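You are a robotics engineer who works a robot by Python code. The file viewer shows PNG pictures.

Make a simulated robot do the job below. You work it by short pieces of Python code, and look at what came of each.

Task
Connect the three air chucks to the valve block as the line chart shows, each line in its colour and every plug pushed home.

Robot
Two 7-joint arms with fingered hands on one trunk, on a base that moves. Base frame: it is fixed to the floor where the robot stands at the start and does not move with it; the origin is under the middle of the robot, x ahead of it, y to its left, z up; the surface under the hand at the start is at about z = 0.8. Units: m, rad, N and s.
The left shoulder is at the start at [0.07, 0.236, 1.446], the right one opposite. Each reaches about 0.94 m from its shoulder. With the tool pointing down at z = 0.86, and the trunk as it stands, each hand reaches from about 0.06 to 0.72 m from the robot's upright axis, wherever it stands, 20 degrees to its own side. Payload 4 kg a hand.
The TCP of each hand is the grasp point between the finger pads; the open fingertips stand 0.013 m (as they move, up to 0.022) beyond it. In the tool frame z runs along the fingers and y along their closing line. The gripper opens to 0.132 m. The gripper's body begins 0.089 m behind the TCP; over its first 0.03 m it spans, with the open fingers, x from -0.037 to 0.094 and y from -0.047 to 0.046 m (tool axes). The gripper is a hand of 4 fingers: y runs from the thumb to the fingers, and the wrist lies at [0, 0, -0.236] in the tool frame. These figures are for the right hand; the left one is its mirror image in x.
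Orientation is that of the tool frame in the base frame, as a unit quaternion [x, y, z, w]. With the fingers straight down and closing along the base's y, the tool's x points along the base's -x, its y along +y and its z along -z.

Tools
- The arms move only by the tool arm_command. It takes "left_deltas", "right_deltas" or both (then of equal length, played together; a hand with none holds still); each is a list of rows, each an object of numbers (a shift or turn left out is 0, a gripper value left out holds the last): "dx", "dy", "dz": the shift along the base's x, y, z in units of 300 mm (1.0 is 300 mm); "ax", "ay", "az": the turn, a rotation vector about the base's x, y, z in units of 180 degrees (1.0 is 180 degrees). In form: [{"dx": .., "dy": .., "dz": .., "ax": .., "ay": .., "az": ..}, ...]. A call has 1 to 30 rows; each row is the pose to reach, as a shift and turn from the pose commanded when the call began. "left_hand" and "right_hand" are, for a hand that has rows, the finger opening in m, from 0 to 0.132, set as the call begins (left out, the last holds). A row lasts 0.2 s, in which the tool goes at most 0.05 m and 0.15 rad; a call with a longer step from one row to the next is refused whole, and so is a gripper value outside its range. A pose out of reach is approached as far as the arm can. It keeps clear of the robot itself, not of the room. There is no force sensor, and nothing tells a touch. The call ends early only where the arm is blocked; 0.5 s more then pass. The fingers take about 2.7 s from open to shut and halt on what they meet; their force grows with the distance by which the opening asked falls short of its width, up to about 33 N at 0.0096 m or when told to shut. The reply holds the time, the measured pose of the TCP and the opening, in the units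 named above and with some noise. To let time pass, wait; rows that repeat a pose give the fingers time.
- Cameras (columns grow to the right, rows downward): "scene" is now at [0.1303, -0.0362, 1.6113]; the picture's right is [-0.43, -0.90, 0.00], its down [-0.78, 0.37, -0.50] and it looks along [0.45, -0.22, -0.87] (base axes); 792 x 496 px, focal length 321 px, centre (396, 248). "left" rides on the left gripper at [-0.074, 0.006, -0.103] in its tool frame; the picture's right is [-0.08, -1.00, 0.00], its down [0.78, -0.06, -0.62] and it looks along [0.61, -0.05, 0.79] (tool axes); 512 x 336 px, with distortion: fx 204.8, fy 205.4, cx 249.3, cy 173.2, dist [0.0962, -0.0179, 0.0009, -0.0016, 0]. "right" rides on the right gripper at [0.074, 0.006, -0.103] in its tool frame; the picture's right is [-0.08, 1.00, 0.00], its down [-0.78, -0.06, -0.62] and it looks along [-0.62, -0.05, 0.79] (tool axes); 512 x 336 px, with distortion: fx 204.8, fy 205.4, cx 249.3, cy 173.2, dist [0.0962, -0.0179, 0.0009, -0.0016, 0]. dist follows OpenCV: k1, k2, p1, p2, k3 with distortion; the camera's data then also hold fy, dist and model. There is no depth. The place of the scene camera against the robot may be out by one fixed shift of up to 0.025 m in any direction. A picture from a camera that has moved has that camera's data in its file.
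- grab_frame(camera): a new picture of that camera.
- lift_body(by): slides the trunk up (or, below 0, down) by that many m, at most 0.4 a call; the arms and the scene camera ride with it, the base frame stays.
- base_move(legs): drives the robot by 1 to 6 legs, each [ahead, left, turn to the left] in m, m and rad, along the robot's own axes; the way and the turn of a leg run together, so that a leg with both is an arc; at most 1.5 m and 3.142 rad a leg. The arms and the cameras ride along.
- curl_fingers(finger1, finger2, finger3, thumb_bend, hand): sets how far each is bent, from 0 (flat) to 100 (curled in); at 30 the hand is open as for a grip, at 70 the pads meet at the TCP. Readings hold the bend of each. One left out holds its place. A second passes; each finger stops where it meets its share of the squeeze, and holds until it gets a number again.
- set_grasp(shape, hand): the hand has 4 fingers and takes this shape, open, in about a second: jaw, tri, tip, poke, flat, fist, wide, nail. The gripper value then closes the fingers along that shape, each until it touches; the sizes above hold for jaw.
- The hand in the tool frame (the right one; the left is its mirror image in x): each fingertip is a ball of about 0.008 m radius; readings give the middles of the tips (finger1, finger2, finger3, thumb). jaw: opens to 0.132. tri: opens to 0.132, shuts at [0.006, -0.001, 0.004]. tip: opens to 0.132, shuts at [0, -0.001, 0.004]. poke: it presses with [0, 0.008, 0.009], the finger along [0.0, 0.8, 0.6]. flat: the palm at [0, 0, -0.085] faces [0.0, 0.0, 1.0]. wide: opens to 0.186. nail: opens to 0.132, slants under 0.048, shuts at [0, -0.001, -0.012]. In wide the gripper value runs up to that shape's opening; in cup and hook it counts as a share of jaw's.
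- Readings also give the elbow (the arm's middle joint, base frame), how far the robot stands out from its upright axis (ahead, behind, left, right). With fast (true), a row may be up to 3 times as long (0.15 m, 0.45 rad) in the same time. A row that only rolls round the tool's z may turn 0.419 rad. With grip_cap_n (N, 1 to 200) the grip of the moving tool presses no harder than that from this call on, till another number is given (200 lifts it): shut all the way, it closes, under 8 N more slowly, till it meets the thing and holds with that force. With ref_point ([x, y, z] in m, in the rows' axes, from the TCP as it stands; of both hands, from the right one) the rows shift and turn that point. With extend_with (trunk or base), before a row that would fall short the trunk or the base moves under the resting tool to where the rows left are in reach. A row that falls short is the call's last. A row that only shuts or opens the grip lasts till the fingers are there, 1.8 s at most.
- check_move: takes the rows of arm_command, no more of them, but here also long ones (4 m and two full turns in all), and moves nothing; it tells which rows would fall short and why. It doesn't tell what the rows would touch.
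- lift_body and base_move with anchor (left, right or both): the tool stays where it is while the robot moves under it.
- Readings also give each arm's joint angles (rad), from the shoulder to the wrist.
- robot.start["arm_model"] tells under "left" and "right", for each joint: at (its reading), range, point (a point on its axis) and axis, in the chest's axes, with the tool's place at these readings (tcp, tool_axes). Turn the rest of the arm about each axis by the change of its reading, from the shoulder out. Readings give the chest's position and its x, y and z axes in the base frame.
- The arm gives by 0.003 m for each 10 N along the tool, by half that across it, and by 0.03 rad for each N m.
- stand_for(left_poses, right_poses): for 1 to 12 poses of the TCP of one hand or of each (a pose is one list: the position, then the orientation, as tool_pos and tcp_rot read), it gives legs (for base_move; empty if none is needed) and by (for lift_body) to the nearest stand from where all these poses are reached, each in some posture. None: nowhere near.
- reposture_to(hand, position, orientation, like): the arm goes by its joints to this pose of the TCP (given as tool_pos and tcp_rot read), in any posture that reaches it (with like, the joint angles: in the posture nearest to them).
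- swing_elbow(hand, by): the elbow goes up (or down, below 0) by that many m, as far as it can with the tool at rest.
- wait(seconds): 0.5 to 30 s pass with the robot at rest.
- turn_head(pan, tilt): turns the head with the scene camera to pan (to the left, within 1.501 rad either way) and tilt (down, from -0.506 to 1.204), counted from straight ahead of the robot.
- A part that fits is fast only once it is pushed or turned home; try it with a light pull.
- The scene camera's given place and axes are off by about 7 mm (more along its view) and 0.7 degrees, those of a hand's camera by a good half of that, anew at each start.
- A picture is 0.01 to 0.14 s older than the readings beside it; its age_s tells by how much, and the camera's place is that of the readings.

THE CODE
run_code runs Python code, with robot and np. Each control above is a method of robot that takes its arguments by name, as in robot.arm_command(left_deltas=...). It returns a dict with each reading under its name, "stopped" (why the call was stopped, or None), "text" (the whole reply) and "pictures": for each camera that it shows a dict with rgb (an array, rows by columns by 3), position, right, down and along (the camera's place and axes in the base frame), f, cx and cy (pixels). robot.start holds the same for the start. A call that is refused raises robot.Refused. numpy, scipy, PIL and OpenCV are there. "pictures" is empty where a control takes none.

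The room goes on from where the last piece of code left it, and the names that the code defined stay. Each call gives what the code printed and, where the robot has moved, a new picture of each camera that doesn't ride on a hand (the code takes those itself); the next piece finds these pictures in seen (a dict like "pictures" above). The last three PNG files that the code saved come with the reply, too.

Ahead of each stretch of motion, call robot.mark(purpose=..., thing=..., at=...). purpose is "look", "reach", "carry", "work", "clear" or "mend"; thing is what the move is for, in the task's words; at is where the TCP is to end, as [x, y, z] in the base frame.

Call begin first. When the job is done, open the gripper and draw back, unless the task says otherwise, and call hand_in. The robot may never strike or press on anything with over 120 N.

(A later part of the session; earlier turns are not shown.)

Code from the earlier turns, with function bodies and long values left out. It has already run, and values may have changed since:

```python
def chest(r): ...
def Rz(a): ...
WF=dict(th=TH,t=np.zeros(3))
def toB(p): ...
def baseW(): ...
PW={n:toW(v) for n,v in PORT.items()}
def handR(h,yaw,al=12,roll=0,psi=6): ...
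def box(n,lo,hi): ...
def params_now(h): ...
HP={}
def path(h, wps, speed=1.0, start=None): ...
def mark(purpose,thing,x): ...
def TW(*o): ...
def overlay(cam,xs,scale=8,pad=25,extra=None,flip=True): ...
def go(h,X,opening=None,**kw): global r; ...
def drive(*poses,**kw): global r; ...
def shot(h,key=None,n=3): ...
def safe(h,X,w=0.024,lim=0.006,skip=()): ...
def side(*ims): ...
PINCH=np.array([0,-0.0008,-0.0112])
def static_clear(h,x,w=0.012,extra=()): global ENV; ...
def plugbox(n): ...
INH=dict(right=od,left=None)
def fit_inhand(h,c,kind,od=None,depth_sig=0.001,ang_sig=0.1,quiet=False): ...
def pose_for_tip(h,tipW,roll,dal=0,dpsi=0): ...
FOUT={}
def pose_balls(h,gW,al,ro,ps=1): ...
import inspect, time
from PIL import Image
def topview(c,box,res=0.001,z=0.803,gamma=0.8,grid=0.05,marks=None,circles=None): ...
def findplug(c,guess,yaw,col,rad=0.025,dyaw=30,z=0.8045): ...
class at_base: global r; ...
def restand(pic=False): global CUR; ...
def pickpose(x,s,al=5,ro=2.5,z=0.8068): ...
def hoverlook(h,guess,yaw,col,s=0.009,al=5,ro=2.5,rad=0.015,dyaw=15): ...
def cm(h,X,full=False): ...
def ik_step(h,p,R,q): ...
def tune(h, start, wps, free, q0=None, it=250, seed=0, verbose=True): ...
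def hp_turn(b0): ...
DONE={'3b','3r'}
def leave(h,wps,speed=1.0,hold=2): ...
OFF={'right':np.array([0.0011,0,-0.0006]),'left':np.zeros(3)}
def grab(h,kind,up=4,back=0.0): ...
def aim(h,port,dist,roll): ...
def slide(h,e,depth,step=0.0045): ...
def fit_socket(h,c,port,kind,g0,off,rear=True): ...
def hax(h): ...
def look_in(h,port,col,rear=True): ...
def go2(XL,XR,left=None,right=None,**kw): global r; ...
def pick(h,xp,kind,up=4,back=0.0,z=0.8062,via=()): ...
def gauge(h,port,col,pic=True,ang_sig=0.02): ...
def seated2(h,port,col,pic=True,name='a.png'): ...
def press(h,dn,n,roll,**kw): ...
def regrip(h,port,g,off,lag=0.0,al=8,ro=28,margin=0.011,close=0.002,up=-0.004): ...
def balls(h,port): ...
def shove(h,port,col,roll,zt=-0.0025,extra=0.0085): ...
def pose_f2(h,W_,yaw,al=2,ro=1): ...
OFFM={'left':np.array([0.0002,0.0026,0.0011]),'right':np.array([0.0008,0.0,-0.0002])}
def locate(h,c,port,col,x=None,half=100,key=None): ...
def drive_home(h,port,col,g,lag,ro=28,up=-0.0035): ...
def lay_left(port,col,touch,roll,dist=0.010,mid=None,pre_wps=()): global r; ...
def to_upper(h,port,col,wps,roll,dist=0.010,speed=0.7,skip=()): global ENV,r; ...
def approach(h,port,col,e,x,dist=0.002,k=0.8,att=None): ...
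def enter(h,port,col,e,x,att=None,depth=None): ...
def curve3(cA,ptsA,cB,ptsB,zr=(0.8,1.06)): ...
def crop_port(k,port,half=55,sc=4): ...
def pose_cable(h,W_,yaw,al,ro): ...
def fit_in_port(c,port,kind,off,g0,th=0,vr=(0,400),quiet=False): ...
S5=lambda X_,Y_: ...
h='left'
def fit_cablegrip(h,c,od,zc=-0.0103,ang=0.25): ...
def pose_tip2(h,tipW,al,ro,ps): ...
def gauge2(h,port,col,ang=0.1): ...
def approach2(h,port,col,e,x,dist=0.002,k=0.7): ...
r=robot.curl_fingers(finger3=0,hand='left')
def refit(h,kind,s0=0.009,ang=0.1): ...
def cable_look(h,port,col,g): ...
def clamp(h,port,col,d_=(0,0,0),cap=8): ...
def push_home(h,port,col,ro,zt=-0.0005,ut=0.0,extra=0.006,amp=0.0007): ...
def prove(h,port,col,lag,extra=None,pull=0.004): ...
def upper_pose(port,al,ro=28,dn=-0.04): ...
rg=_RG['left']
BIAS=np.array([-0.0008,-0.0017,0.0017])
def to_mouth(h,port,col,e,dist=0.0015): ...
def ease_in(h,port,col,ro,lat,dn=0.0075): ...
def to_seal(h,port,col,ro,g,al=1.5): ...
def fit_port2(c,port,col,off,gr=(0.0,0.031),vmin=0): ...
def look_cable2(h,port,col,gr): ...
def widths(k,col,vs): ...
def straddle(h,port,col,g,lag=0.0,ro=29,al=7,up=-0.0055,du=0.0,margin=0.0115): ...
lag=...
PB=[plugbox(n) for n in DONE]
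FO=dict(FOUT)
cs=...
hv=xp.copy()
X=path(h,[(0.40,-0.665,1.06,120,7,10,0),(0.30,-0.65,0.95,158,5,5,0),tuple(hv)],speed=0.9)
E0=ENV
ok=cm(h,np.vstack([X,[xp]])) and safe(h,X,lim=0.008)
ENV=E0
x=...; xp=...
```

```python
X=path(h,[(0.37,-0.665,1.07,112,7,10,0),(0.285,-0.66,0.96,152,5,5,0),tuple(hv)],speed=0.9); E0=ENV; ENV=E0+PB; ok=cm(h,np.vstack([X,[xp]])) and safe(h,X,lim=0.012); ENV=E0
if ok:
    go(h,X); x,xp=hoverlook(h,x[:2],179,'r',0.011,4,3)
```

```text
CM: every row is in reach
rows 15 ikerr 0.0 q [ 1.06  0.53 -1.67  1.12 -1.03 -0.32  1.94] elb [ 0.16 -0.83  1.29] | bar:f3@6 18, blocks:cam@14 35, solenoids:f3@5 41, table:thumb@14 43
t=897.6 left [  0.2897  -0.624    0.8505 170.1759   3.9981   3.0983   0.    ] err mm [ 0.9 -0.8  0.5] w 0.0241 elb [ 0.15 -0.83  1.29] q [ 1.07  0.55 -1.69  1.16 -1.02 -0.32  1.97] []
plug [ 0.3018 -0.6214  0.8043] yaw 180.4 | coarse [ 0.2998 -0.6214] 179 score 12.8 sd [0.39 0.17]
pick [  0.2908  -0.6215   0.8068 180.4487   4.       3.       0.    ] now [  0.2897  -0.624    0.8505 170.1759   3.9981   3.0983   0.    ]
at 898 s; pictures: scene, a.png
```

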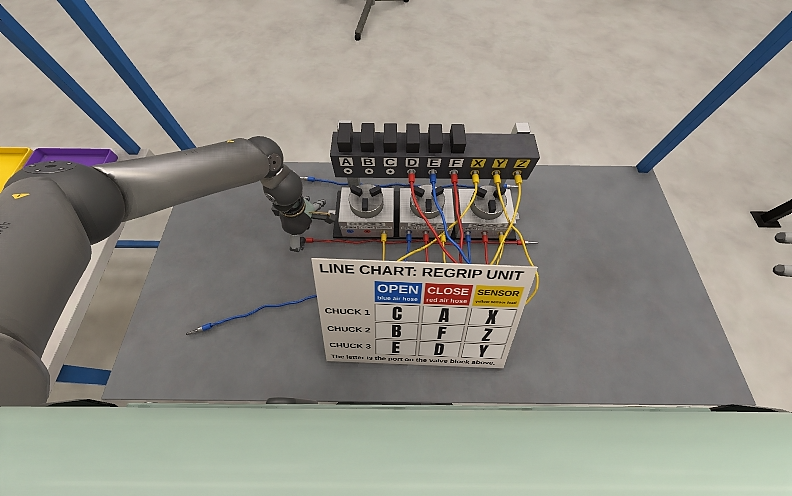

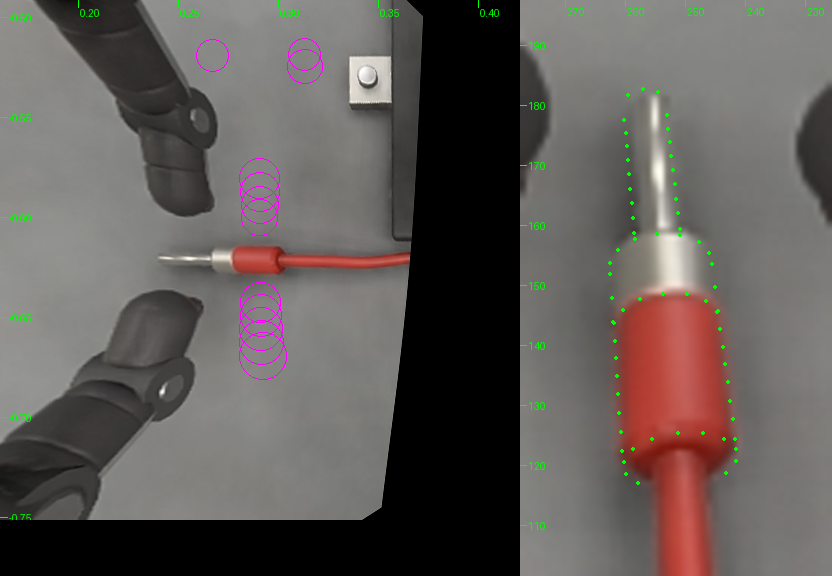

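```python
ENV.append(box('tab',np.array([0.335,-0.544,0.7985]),np.array([0.358,-0.519,0.804])))
xq=pickpose(x,0.0115,1,4.5); xq[3]=173; xq[2]=0.8075; cl=static_clear(h,xq+[0.001,0.0025,0,0,0,0,0],0.024,PB); print(cl)
camclear=[float(s.split()[-1]) for s in cl.split(',') if 'cam' in s]
if min(camclear)>=5:
    xq[2]=0.8062; X=path(h,[tuple(xq)],speed=0.45); go(h,X); ok=grab(h,'air',4,-0.02)
    if ok: x,od=refit(h,'air',0.008)
```

```text
table:thumb -0, tab:f1 6, blocks:cam 7, plate:f1 26, chuck:cam 45
t=898.8 left [  0.2895  -0.6221   0.8076 172.6932   1.0433   4.3716   0.    ] err mm [-0.9 -0.6  1.4] w 0.0248 elb [ 0.16 -0.84  1.27] q [ 0.99  0.5  -1.68  1.   -0.9  -0.26  1.89] []
t=900.7 left [  0.2887  -0.6208   0.8081 172.7007   1.1112   4.5149   0.    ] asked [0 0 0] moved [-0.8  1.3  0.5] w 0.0093 None []
t=902.0 left [  0.2691  -0.6187   0.8392 172.552    1.1474   4.4044   0.    ] asked [-19.8   2.5  32. ] moved [-19.6   2.1  31.1] w 0.0091 None []
in hand: s 0.0086 at [ 0.     -0.0023 -0.0038] alpha -0.2 psi 1.9 | yaw,pitch [174.5   1.2]
[[-0.0229, 0.0818, 0.002], [0.0, 0.0106, -0.0114], [0.0223, 0.0819, 0.0013], [0.0001, -0.0153, -0.0125]] [23.0, 73.0, 22.0, 55.0]
in hand: s 0.0086 at [ 0.     -0.0023 -0.0038] alpha 1.0 psi 2.0 | yaw,pitch [174.6   0. ]
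in hand: s 0.0085 at [ 0.     -0.0026 -0.0038] alpha -0.9 psi 4.5 | yaw,pitch [177.2   1.7]
in hand: s 0.0086 at [ 0.     -0.0023 -0.0038] alpha -0.3 psi 1.6 | yaw,pitch [174.3   1.3]
at 902 s; pictures: scene, a.png
```

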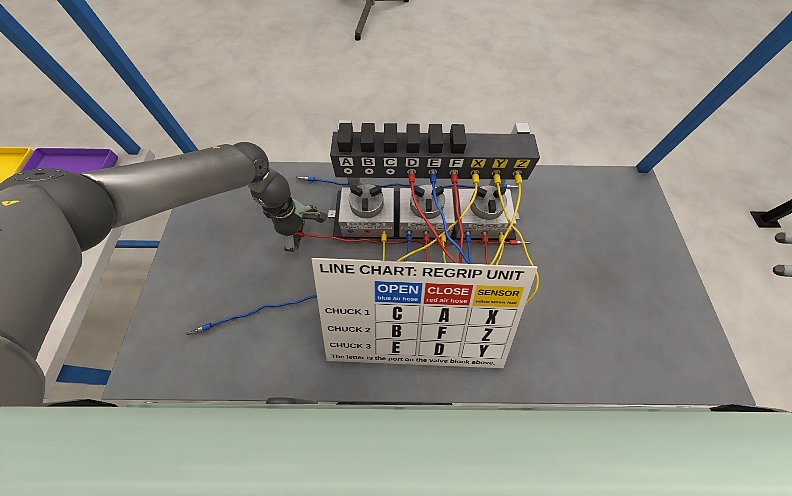

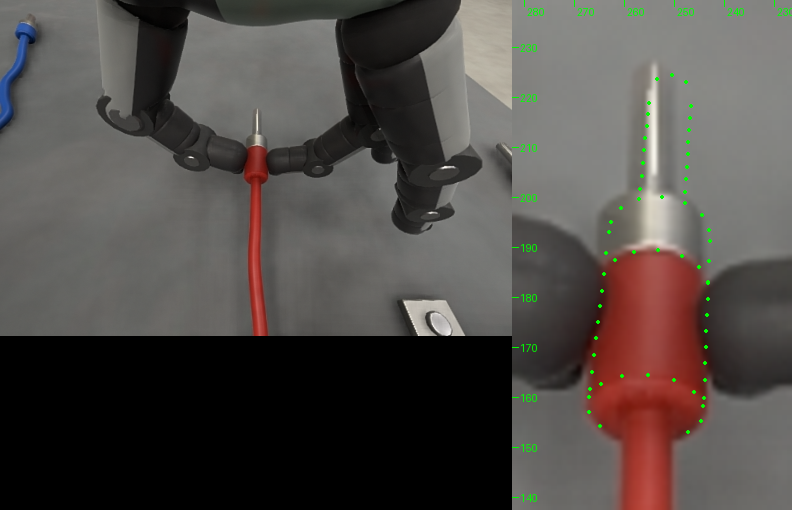

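```python
INH[h]=(np.array([-0.0085,-0.0020,-0.0037]),np.array([0.997,-0.075,-0.015])); xs=params_now(h)
wps=[(0.17,-0.622,0.89,176,8,4,0),(0.06,-0.628,1.02,168,22,3,0),(0.01,-0.635,1.22,138,42,3,0),(0.03,-0.64,1.475,95,55,5,0)]
W3=tune(h,xs,wps,[(5,4,4),(10,8,8),(15,10,12),(10,5,12)],it=100); X=path(h,W3,speed=0.6)
if cm(h,X) and safe(h,X,0.008,lim=0.01):
    mark('carry','red air hose of chuck 1 to its CLOSE port',np.r_[PW['1r']+[0,-0.06,0]])
    go(h,X[:14],opening=0.0,grip_cap_n=15); p=robot.grab_frame(camera='scene'); Image.fromarray(p['pictures']['scene']['rgb'][120:380,120:560]).resize((1320,780),Image.LANCZOS).save('a.png'); print(r['left_fingertips'],len(X))
```

```text
cost 0.07 its 99
[[177, 6, 4], [166, 21, 5], [132, 40, 9], [94, 56, 9]]
CM: every row is in reach
rows 30 ikerr 0.0002 q [ 1.97  1.62 -1.26  1.95 -1.3  -0.03  0.5 ] elb [-0.05 -1.1   1.46] | table:plug@0 33, blocks:cam@0 49, tab:f1@0 51, plate:f1@0 71
t=905.9 left [  0.0336  -0.631    1.0872 155.6321  28.3883   6.2539   0.    ] err mm [-0.4 -0.3 -1.9] w 0.0075 elb [-0.   -0.94  1.43] q [ 1.43  1.17 -1.66  1.71 -1.31 -0.59  1.7 ] []
[[-0.0225, 0.0776, 0.0036], [-0.0003, 0.0097, -0.011], [0.0232, 0.078, 0.0034], [-0.0001, -0.015, -0.0127]] 30
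at 906 s; pictures: scene, a.png
```

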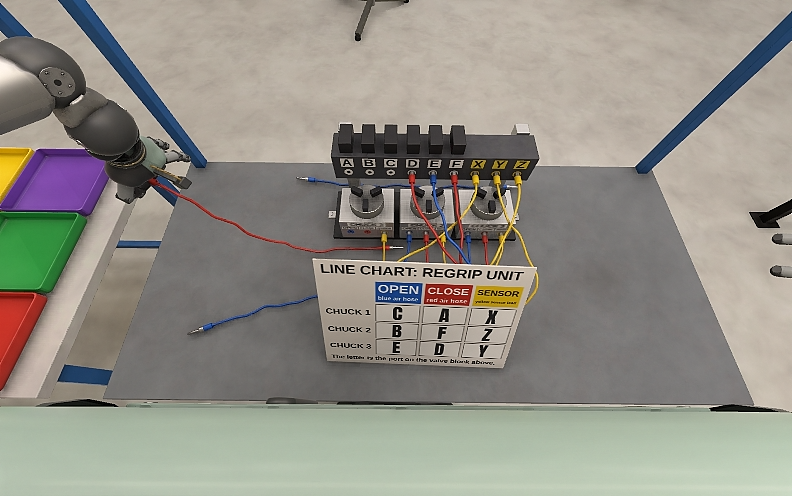

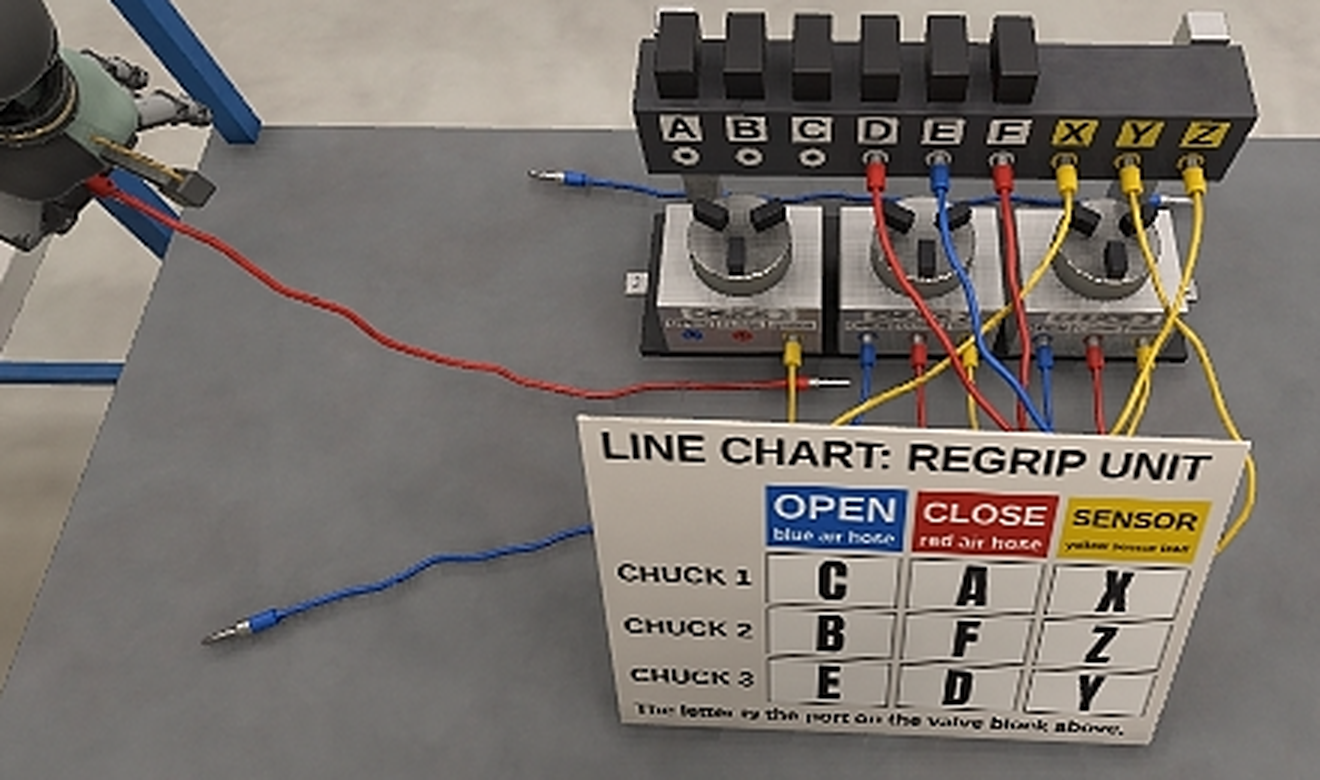

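```python
go(h,X[14:]); time.sleep(1.0); cs=shot('scene','s_hang'); Image.fromarray(cs['rgb'][0:380,0:560]).resize((1400,950),Image.LANCZOS).save('a.png'); print(r['left_fingertips'])
c=shot(h,'l_hang'); x,od=fit_inhand(h,c,'air',od=INH[h],depth_sig=0.0005,ang_sig=0.2); side(Image.fromarray(c['rgb']).rotate(180),overlay(c,[x],5,15)).save('b.png')
```

```text
t=909.5 left [ 0.0304 -0.6397  1.4756 93.18   55.8986  9.7857  0.    ] err mm [0.4 0.3 0.6] w 0.0071 elb [-0.05 -1.1   1.47] q [ 1.8   1.62 -1.08  1.94 -1.3  -0.02  0.49] []
[[-0.0225, 0.0776, 0.0036], [-0.0003, 0.0097, -0.011], [0.0232, 0.078, 0.0034], [-0.0001, -0.015, -0.0127]]
in hand: s 0.0087 at [ 0.     -0.0023 -0.0038] alpha -5.3 psi 1.5 | yaw,pitch [113.2  59.2]
at 916 s; pictures: scene, a.png, b.png
```

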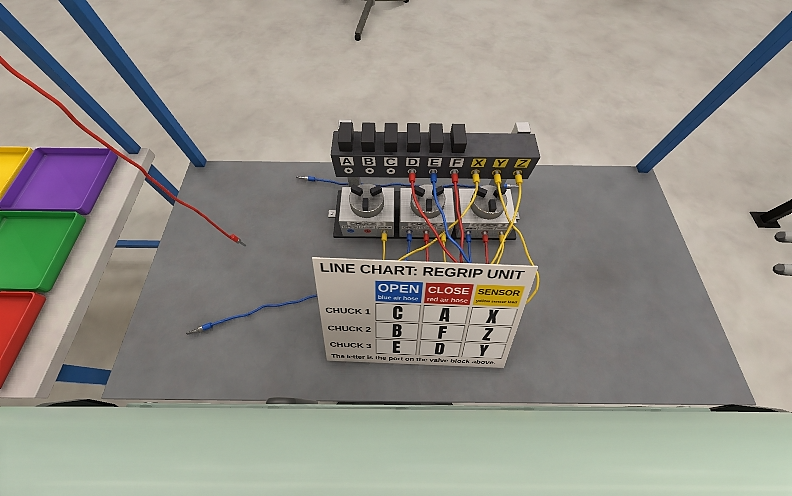

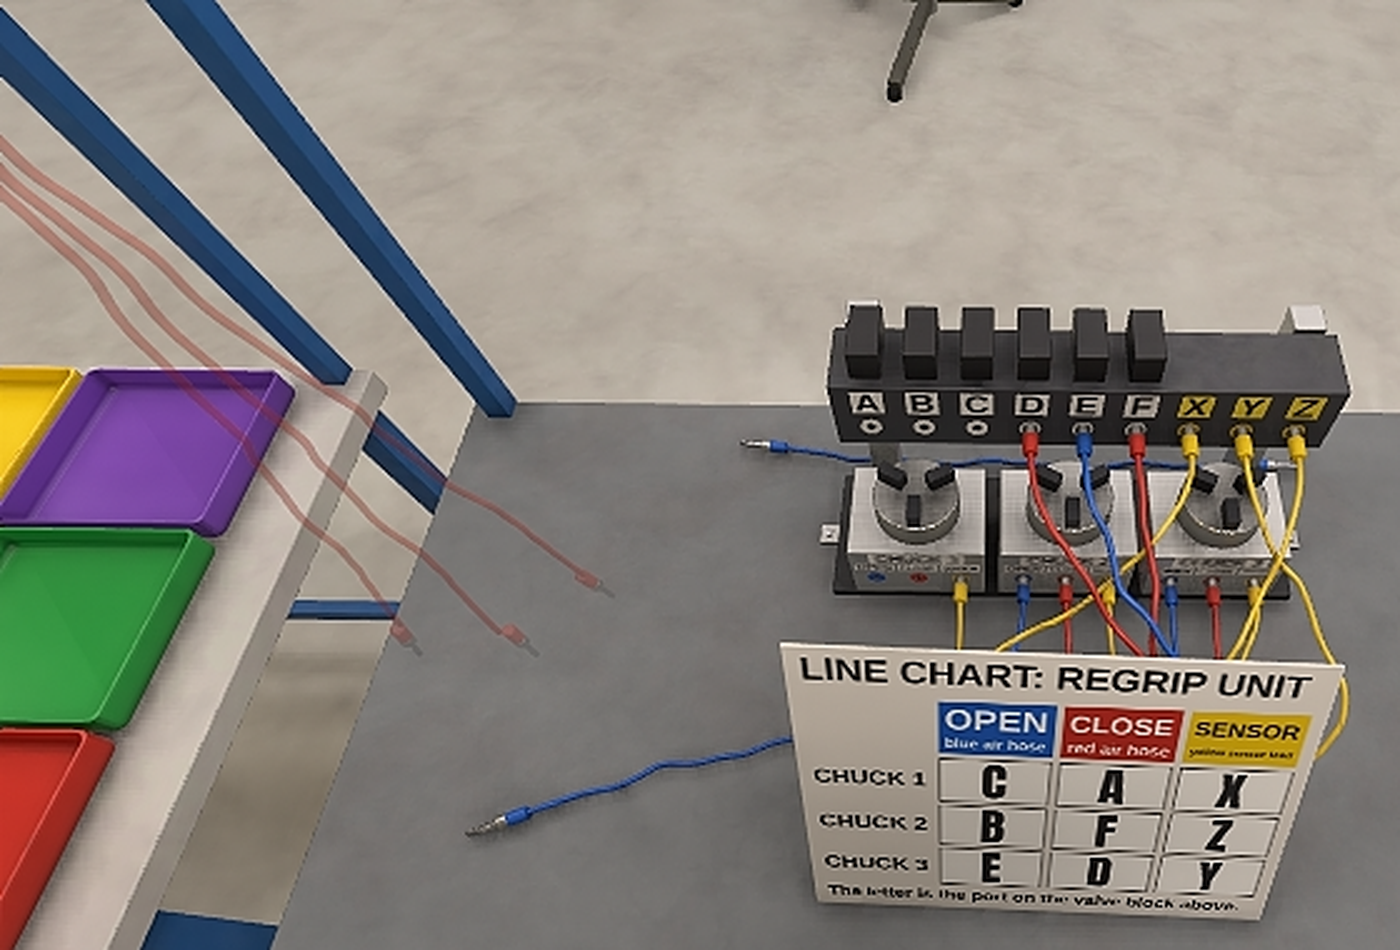

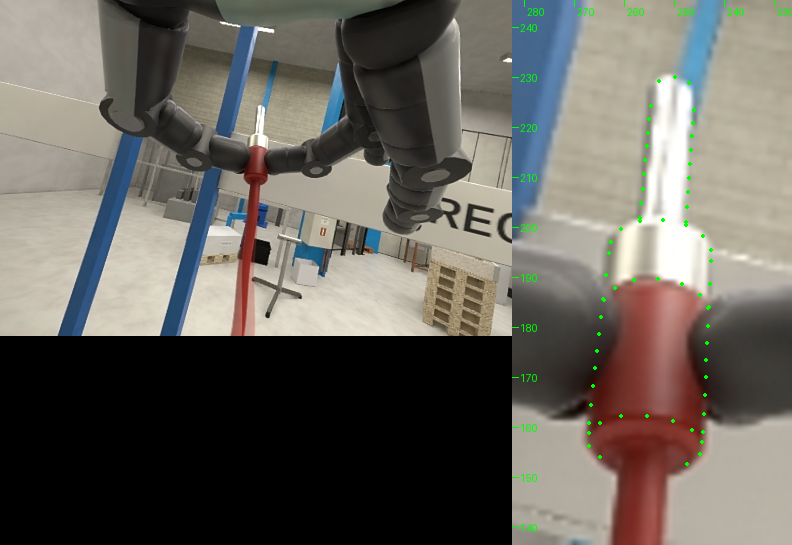

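```python
INH[h]=od; a=params_now(h); b=np.array([0.015,-0.655,1.425,90,55,8,0]); X=np.array([a+(b-a)*t for t in np.linspace(0,1,19)[1:]])
go(h,X); ims=[]
for i in range(2):
    p=robot.grab_frame(camera='scene'); ims.append(Image.fromarray(p['pictures']['scene']['rgb'][140:360,60:340]).resize((700,550),Image.LANCZOS))
side(*ims).save('a.png')
```

```text
t=922.9 left [ 0.0146 -0.6554  1.4249 90.1526 54.8432  7.9154  0.    ] err mm [-0.4 -0.4 -0.1] w 0.007 elb [-0.04 -1.14  1.46] q [ 1.72  1.76 -1.16  1.99 -1.14  0.04  0.37] []
at 923 s; pictures: scene, a.png
```

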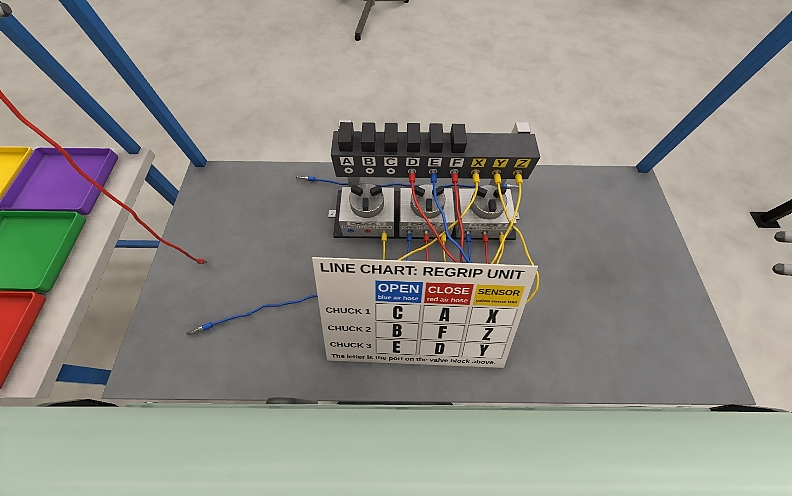

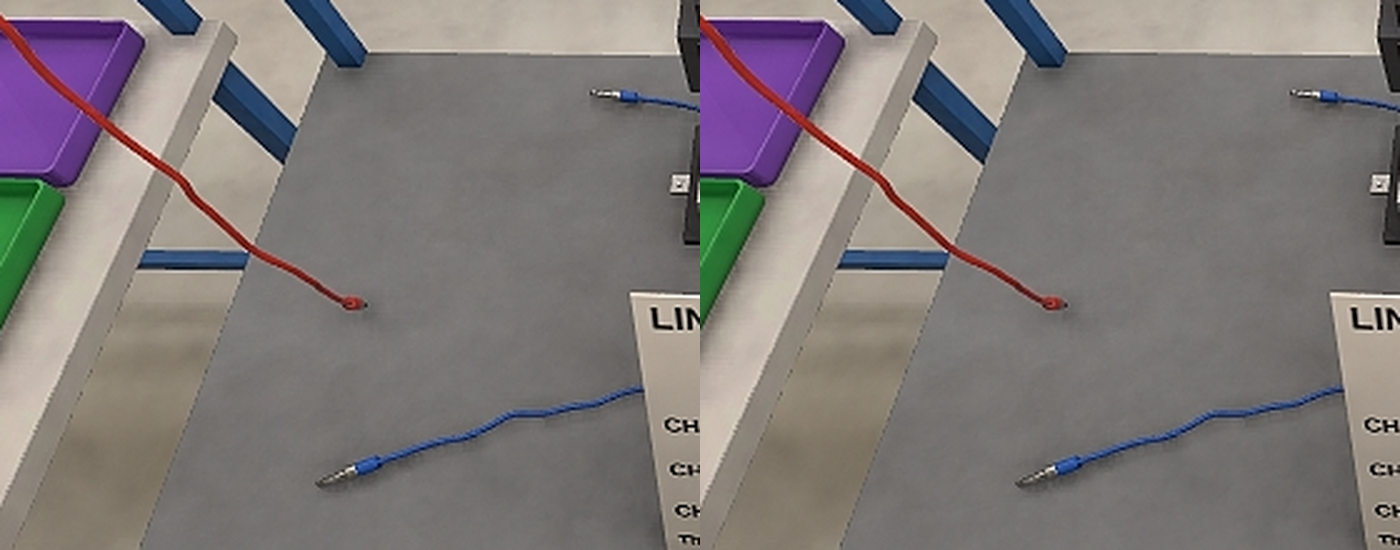

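```python
def lay2(port,col,wps,roll=25):
    xs=params_now('left'); pre=pose_for_tip('left',PW[port]+[0,-0.011,-0.001]-np.array([0,0.0028,0.0007]),roll); print(np.round(pre,4))
    wps=list(wps)+[tuple(pre+[-0.015,-0.012,0.025,-5,0,-1,0]),tuple(pre)]
    W3=tune('left',xs,wps,[(12,10,15),(8,8,10),(5,4,5),(0,0,0),(0,0,0)],it=100); X=path('left',W3,speed=0.7)
    global ENV
    E0=ENV; ENV=E0+[plugbox(n) for n in DONE]; ok=cm('left',X) and safe('left',X,0.008,lim=0.006); ENV=E0
    if not ok: return None,None,None,None
    go('left',X); OFF['left']=OFFM['left'].copy(); return gauge('left',port,col,ang_sig=0.2)
e,off,x,c=lay2('1r','r',[(0.085,-0.645,1.30,74,40,10,0),(0.20,-0.64,1.11,58,15,14,0),(0.315,-0.675,0.955,66,0,20,0)])
```

```text
[ 0.4542 -0.6738  0.8493 90.     -5.3223 25.      1.516 ]
cost 0.04 its 99
[[74, 40, 10], [58, 15, 14], [66, 0, 20], [85, -5, 24], [90, -5, 25]]
CM: every row is in reach
rows 25 ikerr 0.0 q [ 0.96  0.45 -1.57  1.13 -0.92  0.05  0.52] elb [ 0.18 -0.84  1.26] | blocks:plug@24 14, plug1y:f3@24 22, plug2b:f3@24 30, table:thumb@24 33
t=928.9 left [ 0.4545 -0.6732  0.8496 89.8471 -5.2059 25.114   1.516 ] err mm [0.3 0.5 0.3] w 0.0066 elb [ 0.17 -0.84  1.26] q [ 0.96  0.47 -1.56  1.16 -0.92  0.04  0.52] []
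in hand: s 0.009 at [ 0.     -0.0024 -0.0038] alpha -5.7 psi 1.5 | yaw,pitch [90.   0.4]
rings ['1b', '1r'] off [0.5 1.6 0.3] sd [0.1 0.5 0.4] res 0.5
l244 tip-port mm [  0.7 -11.9  -0.8]
at 929 s; pictures: scene, a.png
```

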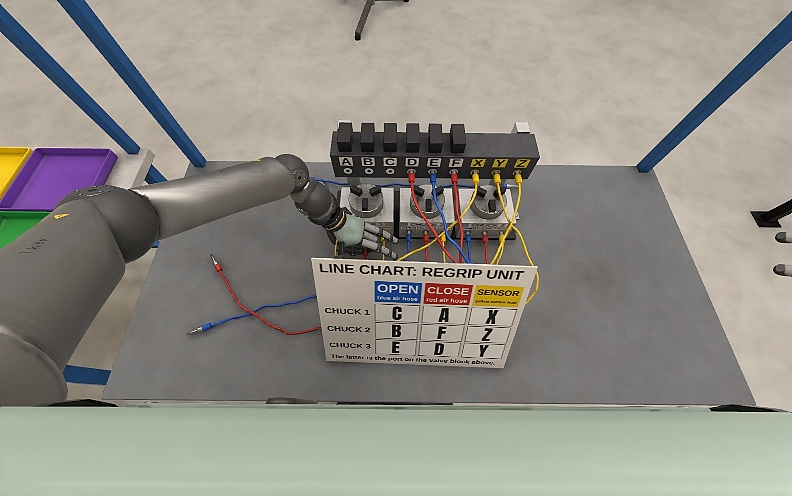

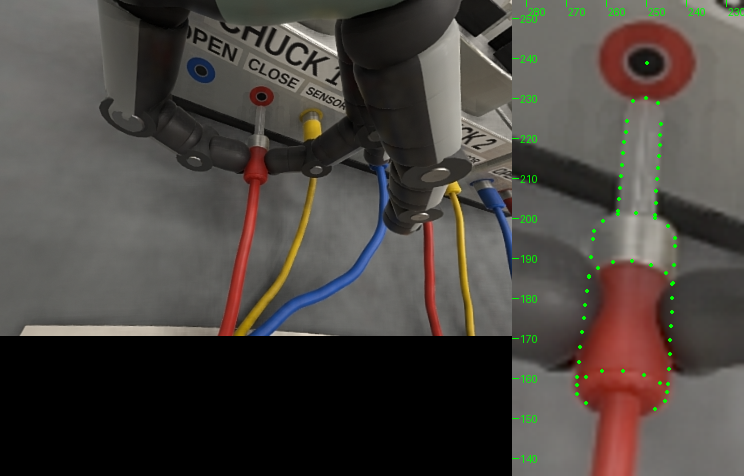

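```python
mark('work','red plug into the CLOSE port of chuck 1',np.r_[PW['1r']+[0,-0.038,0]]); e,off,x,c=to_mouth(h,'1r','r',e-BIAS*0.4)
```

```text
t=929.8 left [ 0.4531 -0.6611  0.8489 89.9137 -5.2585 25.1682  1.516 ] asked [-0.2 11.5 -0.2] moved [-1.4 12.1 -0.7] w 0.0066 None []
in hand: s 0.0089 at [ 0.     -0.0025 -0.0037] alpha -7.2 psi 1.5 | yaw,pitch [90.7  1.8]
rings ['1b', '1r'] off [1.8 1.9 0.7] sd [0.1 0.4 0.4] res 1.2
l245 tip-port mm [-0.1  0.6 -0.1]
with bias [-0.9 -1.1  1.6]
at 930 s; pictures: scene, a.png
```

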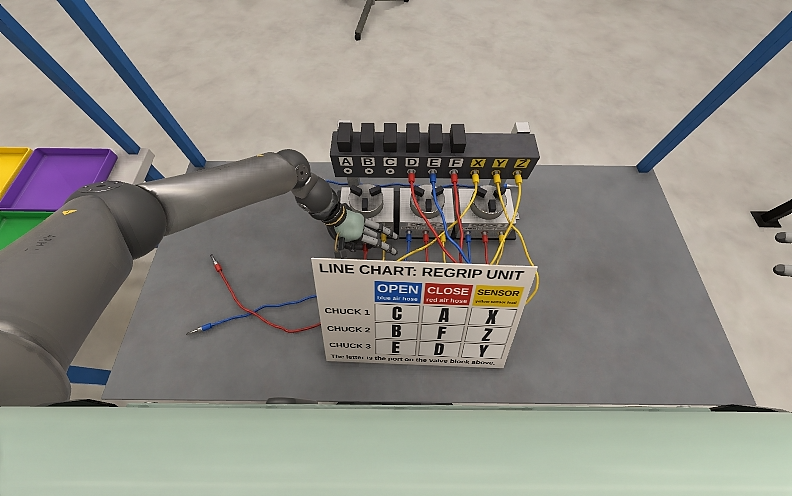

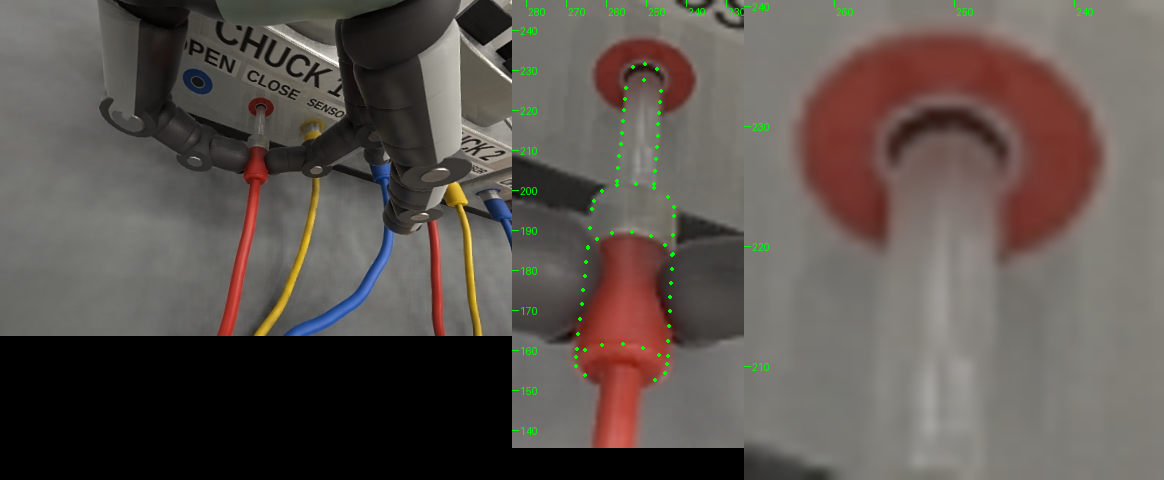

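```python
g,lag=ease_in(h,'1r','r',25,[0.0002,0,-0.0003])
if g<0.027 and lag<0.003: g=to_seal(h,'1r','r',25,g+0.001,al=0)
```

```text
t=931.2 left [ 0.454  -0.6547  0.8494 89.9318 -5.2542 25.1814  1.516 ] asked [ 0.2  7.5 -0.3] moved [0.9 6.4 0.5] w 0.0066 None []
rings ['1b', '1r'] off [1.1 2.1 0.3] sd [0.1 0.5 0.4] res 0.5
l246 1r gap mm 25.2 q 0.85 | G [  0.6 -43.2  -1.3] balls [ -2.1 -42.6   5.5]
lag 1.1 [[-0.0225, 0.0776, 0.0036], [-0.0003, 0.0097, -0.011], [0.0232, 0.078, 0.0034], [-0.0001, -0.015, -0.0127]]
t=932.5 [ 0.4545 -0.6485  0.8487 91.201  -0.6031 24.652   1.516 ] asked [-0.1  8.2  0.3] moved [ 0.4  6.8 -0.7] None
rings ['1b', '1r'] off [0.8 2.4 0.5] sd [0.1 0.5 0.4] res 0.5
l247 1r gap mm 19.2 q 0.8 | G [  0.6 -36.   -1.7] balls [ -2.1 -36.    5.1]
[[-0.0225, 0.0776, 0.0036], [-0.0003, 0.0097, -0.011], [0.0232, 0.078, 0.0034], [0.0006, -0.0145, -0.0135]] blocks:f3 2, plug1y:f2 11, chuck:f3 13, jaw:f3 22, chuck:f3 26
at 932 s; pictures: scene, a.png, b.png
```

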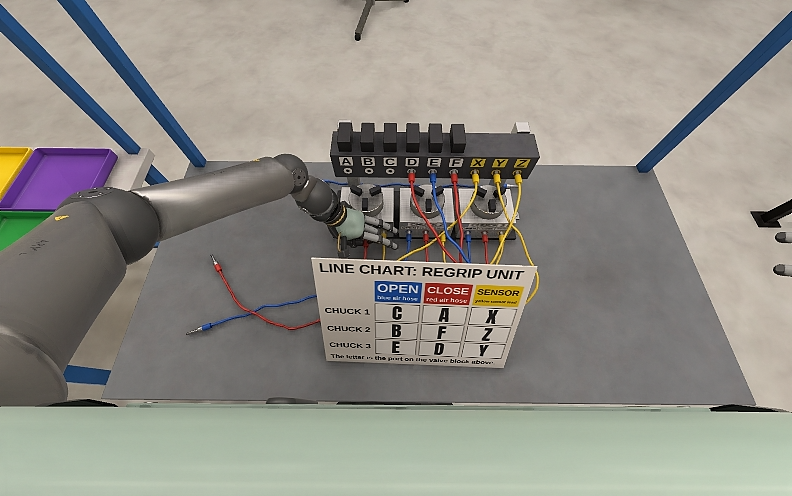

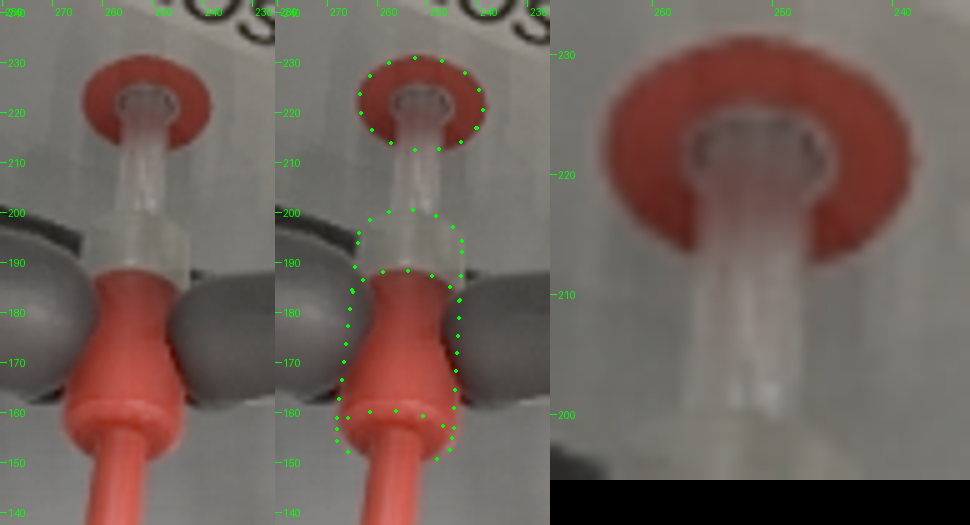

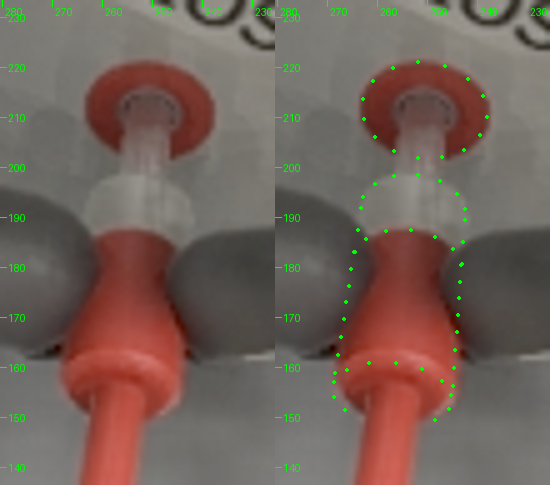

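```python
OFF[h]=np.array([0.0009,0.0023,0.0005]); xx,o_,d_=straddle(h,'1r','r',0.0185,lag=0.0021,ro=28,up=-0.0045,du=0.0)
```

```text
t=932.9 left [ 0.4545 -0.6486  0.8485 91.2431 -0.5301 24.6537  1.516 ] asked [ 0.  -2.1  0. ] moved [ 0.1 -0.1 -0.2] w 0.0066 None []
t=935.8 left [ 0.4563 -0.6725  0.8394 90.1453  6.9161 27.9673  1.    ] err mm [ 0.4 -1.2  0.3] w 0.0225 elb [ 0.14 -0.87  1.25] q [ 0.85  0.59 -1.55  1.35 -0.64 -0.13  0.52] []
rings ['1b', '1r'] off [-0.2  2.4  0.5] sd [0.1 0.7 0.3] res 0.4
l248 1r gap mm 23.4 q 0.66 | G [  2.  -59.2 -10.9] balls [ -1.1 -60.1  -4.3]
coarse 21.0 [90.  2.] | rear [ -0.6 -51.1  -0.4] gap 22.1 yaw,pitch [89.4 -0. ] sd [0.3 0.9 0.7]
rear in tool mm [  9.4  -0.  -13.4] dir [ 0.99 -0.01  0.13]
widths [(251.4, 9.7), (252.9, 10.0), (254.6, 10.5), (256.6, 11.0), (259.0, 11.4), (261.7, 11.9)]
at 936 s; pictures: scene, a.png
```

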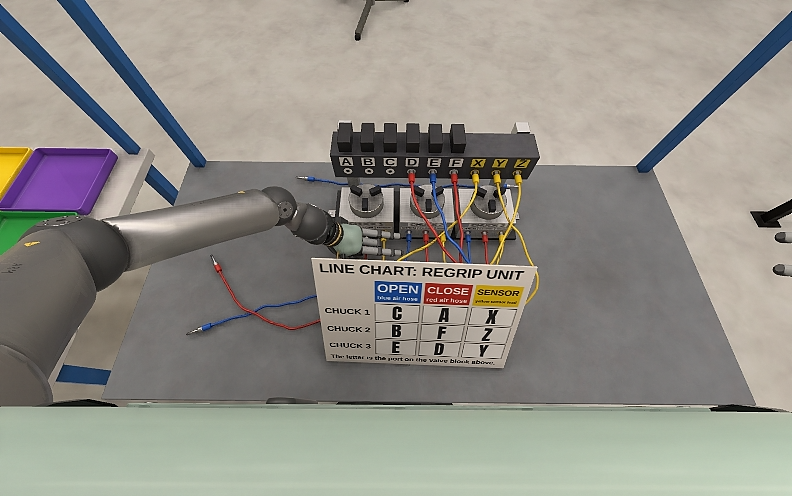

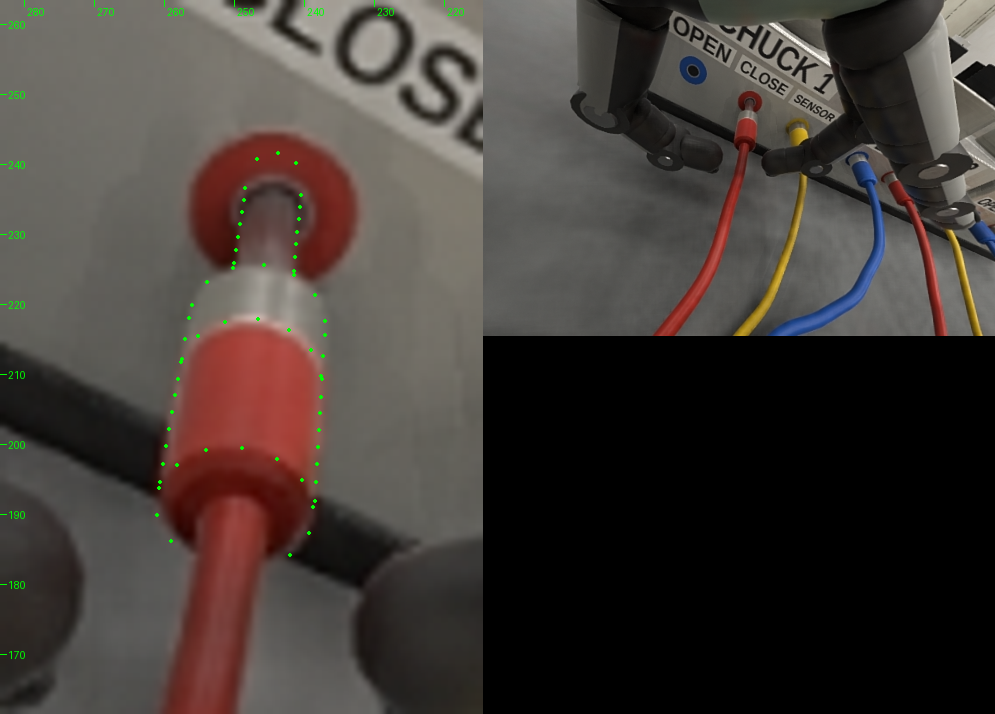

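```python
ey,ez=hax(h); sep,g=clamp(h,'1r','r',ey*0.0008+[0,0.0005,0]+ez*0.001); Image.open('a.png').save('b.png')
if sep>0.0198:
    OFF[h]=np.array([0.0003,0.0024,0.0005]); g,lag=push_home(h,'1r','r',28,zt=-0.0003,extra=0.007)
```

```text
t=937.7 left [ 0.4565 -0.6712  0.8412 90.1011  7.006  28.0643  1.    ] asked [0.2 0.5 1.3] moved [0.2 1.3 1.8] w 0.0003 None []
tips [ 0.0004  0.0078 -0.0095] [ 0.0003 -0.0113 -0.0116] sep 19.1
rings ['1b', '1r'] off [-0.2  2.   0.2] sd [0.1 0.7 0.3] res 0.6
l249 1r gap mm 23.4 q 0.57 | G [  2.1 -58.3  -9.4] balls [ -1.  -59.2  -2.9]
at 938 s; pictures: scene, a.png, b.png
```

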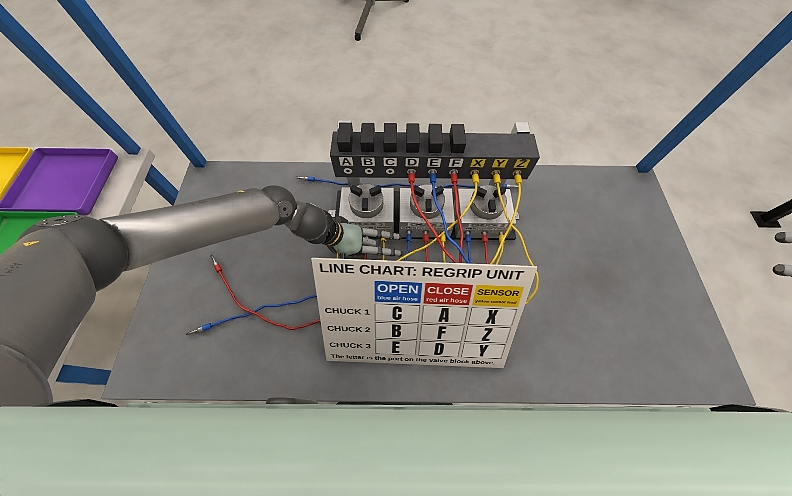

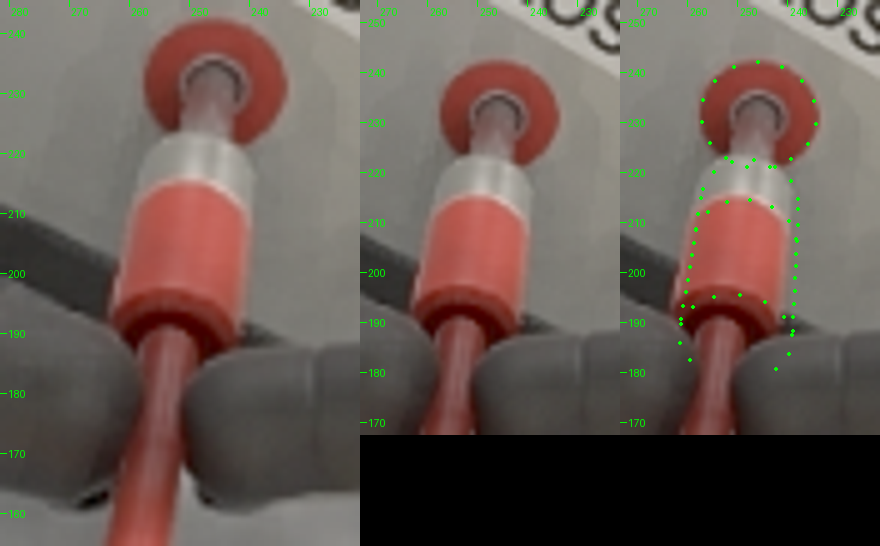

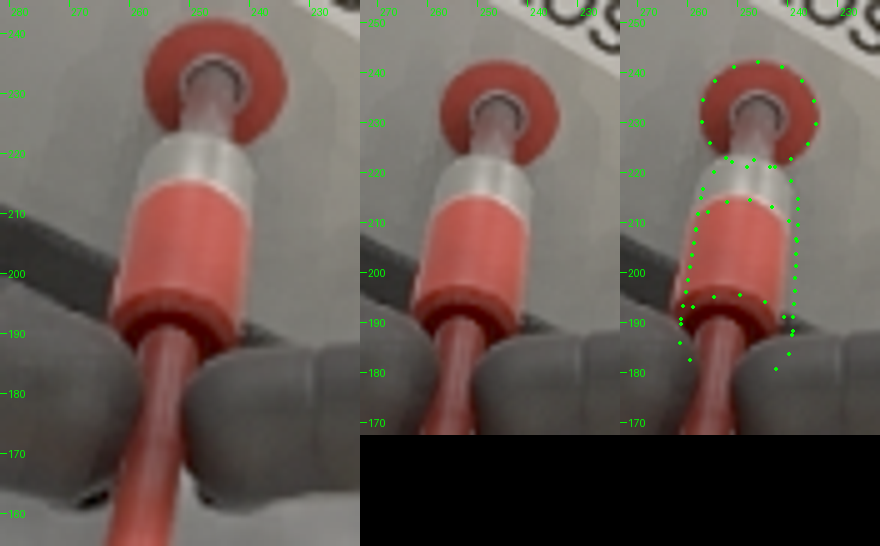

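```python
OFF[h]=np.array([0.0,0.0023,0.0004]); g,lag=push_home(h,'1r','r',28,zt=0.0,extra=0.007); Image.open('a.png').save('b.png')
if g<0.0018: g=prove(h,'1r','r',lag); print(DONE)
```

```text
t=940.4 left [ 0.4583 -0.6488  0.8409 90.047   6.5366 28.0936  1.    ] asked [ 0.7 30.1  2.7] moved [ 1.7 22.4 -0.3] w 0.001 None []
rings ['1b', '1r'] off [-0.8  2.7  2.3] sd [0.1 0.6 0.4] res 1.3
l250 1r gap mm 1.6 q 0.64 | G [  3.3 -35.2  -7.7] balls [  0.3 -36.   -1.1]
lag 7.7 [[-0.0229, 0.0783, 0.0046], [-0.0001, 0.0063, -0.0118], [0.0236, 0.0776, 0.0033], [0.0003, -0.0113, -0.0116]] blocks:f3 5, plug1y:f2 8, chuck:f3 18, table:thumb 26, plug2b:f3 29
t=942.7 left [ 0.4559 -0.6512  0.845  90.0775  6.9511 28.046   1.    ] asked [  0.  -11.7   0. ] moved [-2.4 -2.4  4.1] w 0.0002 None []
rings ['1b', '1r'] off [ 0.7  1.1 -0.4] sd [0.1 0.6 0.4] res 0.6
l251 1r gap mm 0.8 q 0.64 | G [  2.4 -39.2  -6.3] balls [ -0.7 -40.1   0.3]
[[-0.0232, 0.0868, -0.0007], [-0.0001, 0.0073, -0.0097], [0.0231, 0.0858, -0.0008], [-0.0002, -0.0136, -0.0119]]
{'3r', '2r', 'F', '3b', '2y', 'Z', '2b', '1y', 'X', '3y', 'E', 'D', '1r', 'Y'}
at 943 s; pictures: scene, b.png, a.png
```

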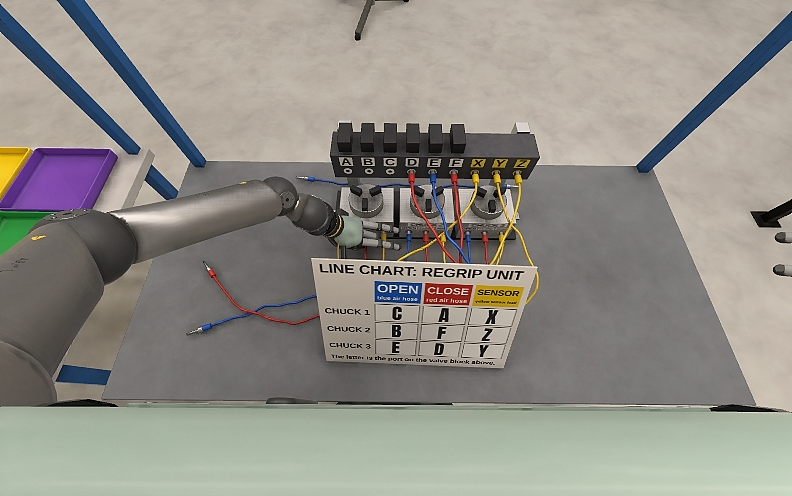

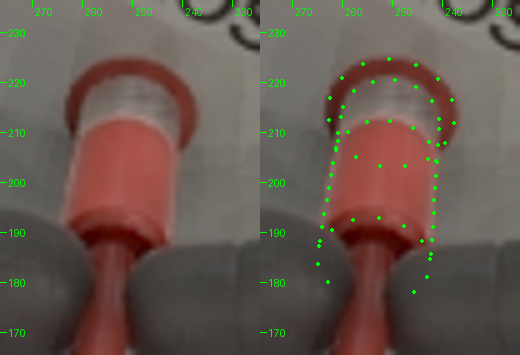

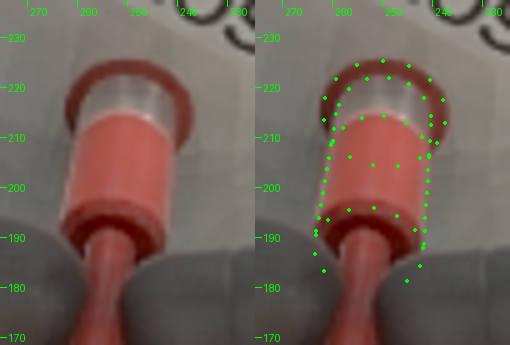

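```python
PB=[plugbox(n) for n in DONE]; cs=shot('scene','s_left2'); topview(cs,(-0.15,0.65,-1.03,-0.33),0.0007).save('a.png')
xB=findplug(cs,np.array([0.279,-0.403]),172,'b',0.012,15); xpB=pickpose(xB,0.0105,5,2.5)
print(static_clear(h,xpB,0.024,PB))
low=lambda port,al,ro=25,dn=-0.04: pose_balls('left',PW[port]+[0,dn,0],al,ro)
legs=[('B1L',[(0.27,-0.50,0.97,150,5,5,0),xpB]),
      ('hang',[(0.15,-0.42,0.90,176,8,4,0),(0.05,-0.45,1.03,165,22,5,0),(0.0,-0.48,1.22,132,40,9,0),(0.0,-0.52,1.475,94,56,9,0)]),
      ('lay',[(0.06,-0.52,1.30,74,40,10,0),(0.18,-0.56,1.11,58,15,14,0),(0.28,-0.66,0.955,66,0,20,0),low('1b',-5)]),
      ('tails',[(0.25,-0.62,0.97,130,5,8,0),(0.03,-0.55,0.81,160,6,2,0),(0.07,-0.86,0.81,200,6,2,0)]),
      ('CBA',[(0.25,-0.70,1.02,140,6,8,0),upper_pose('C',-5),upper_pose('A',7)])]
for st in[(0.36,-1.07,69),(0.45,-1.08,75),(0.5,-1.08,72),(0.5,-1.08,80),(0.45,-1.08,82),(0.55,-1.08,75)]:
    with at_base(*st):
        cp,cR=chest(r); prev=np.array([0.36,-0.67,1.0,110,6,10,0]); q=np.array([1.2,0.7,-1.8,1.7,-1.0,-0.3,1.4]); out=[]
        for nm,w in legs:
            X=path('left',[tuple(v) for v in w],start=prev); em=0; mm=9
            for x_ in X:
                R=handR('left',*x_[3:]); q,e_,pts=ik_step('left',cR.T@(toB(x_[:3]-R@PINCH)-cp),cR.T@Rz(WF['th'])@R,q); em=max(em,e_); mm=min(mm,np.minimum(q-rg[:,0],rg[:,1]-q).min())
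            prev=X[-1]; out.append(f"{nm} {em:.3f}/{mm:.2f} q4={q[3]:.1f}")
    print(st,' | '.join(out))
```

```text
plug [ 0.2798 -0.4083  0.8045] yaw 163.9 | coarse [ 0.2775 -0.4075] 167 score 9.4 sd [0.58 0.8 ]
table:f1 -5, postL:cam 53, blocks:cam 67, plate:cam 75, tab:thumb 89
(0.36, -1.07, 69) B1L 0.000/0.19 q4=0.6 | hang 0.047/0.04 q4=2.4 | lay 0.000/0.11 q4=1.6 | tails 0.000/0.19 q4=2.0 | CBA 0.004/0.03 q4=2.1
(0.45, -1.08, 75) B1L 0.000/0.29 q4=0.4 | hang 0.000/0.04 q4=2.1 | lay 0.000/0.10 q4=1.6 | tails 0.000/0.40 q4=1.9 | CBA 0.000/0.07 q4=2.1
(0.5, -1.08, 72) B1L 0.000/0.22 q4=0.6 | hang 0.000/0.05 q4=2.0 | lay 0.000/0.09 q4=1.7 | tails 0.000/0.36 q4=1.9 | CBA 0.000/0.06 q4=2.2
(0.5, -1.08, 80) B1L 0.000/0.19 q4=0.2 | hang 0.016/0.08 q4=2.0 | lay 0.000/0.27 q4=1.6 | tails 0.000/0.37 q4=1.9 | CBA 0.000/0.11 q4=2.0
(0.45, -1.08, 82) B1L 0.009/0.12 q4=0.4 | hang 0.000/0.03 q4=2.1 | lay 0.000/0.08 q4=1.6 | tails 0.000/0.41 q4=1.9 | CBA 0.000/0.09 q4=2.0
(0.55, -1.08, 75) B1L 0.000/0.24 q4=0.5 | hang 0.000/0.07 q4=1.8 | lay 0.000/0.10 q4=1.7 | tails 0.000/0.41 q4=1.8 | CBA 0.000/0.12 q4=2.1
at 943 s; pictures: a.png
```

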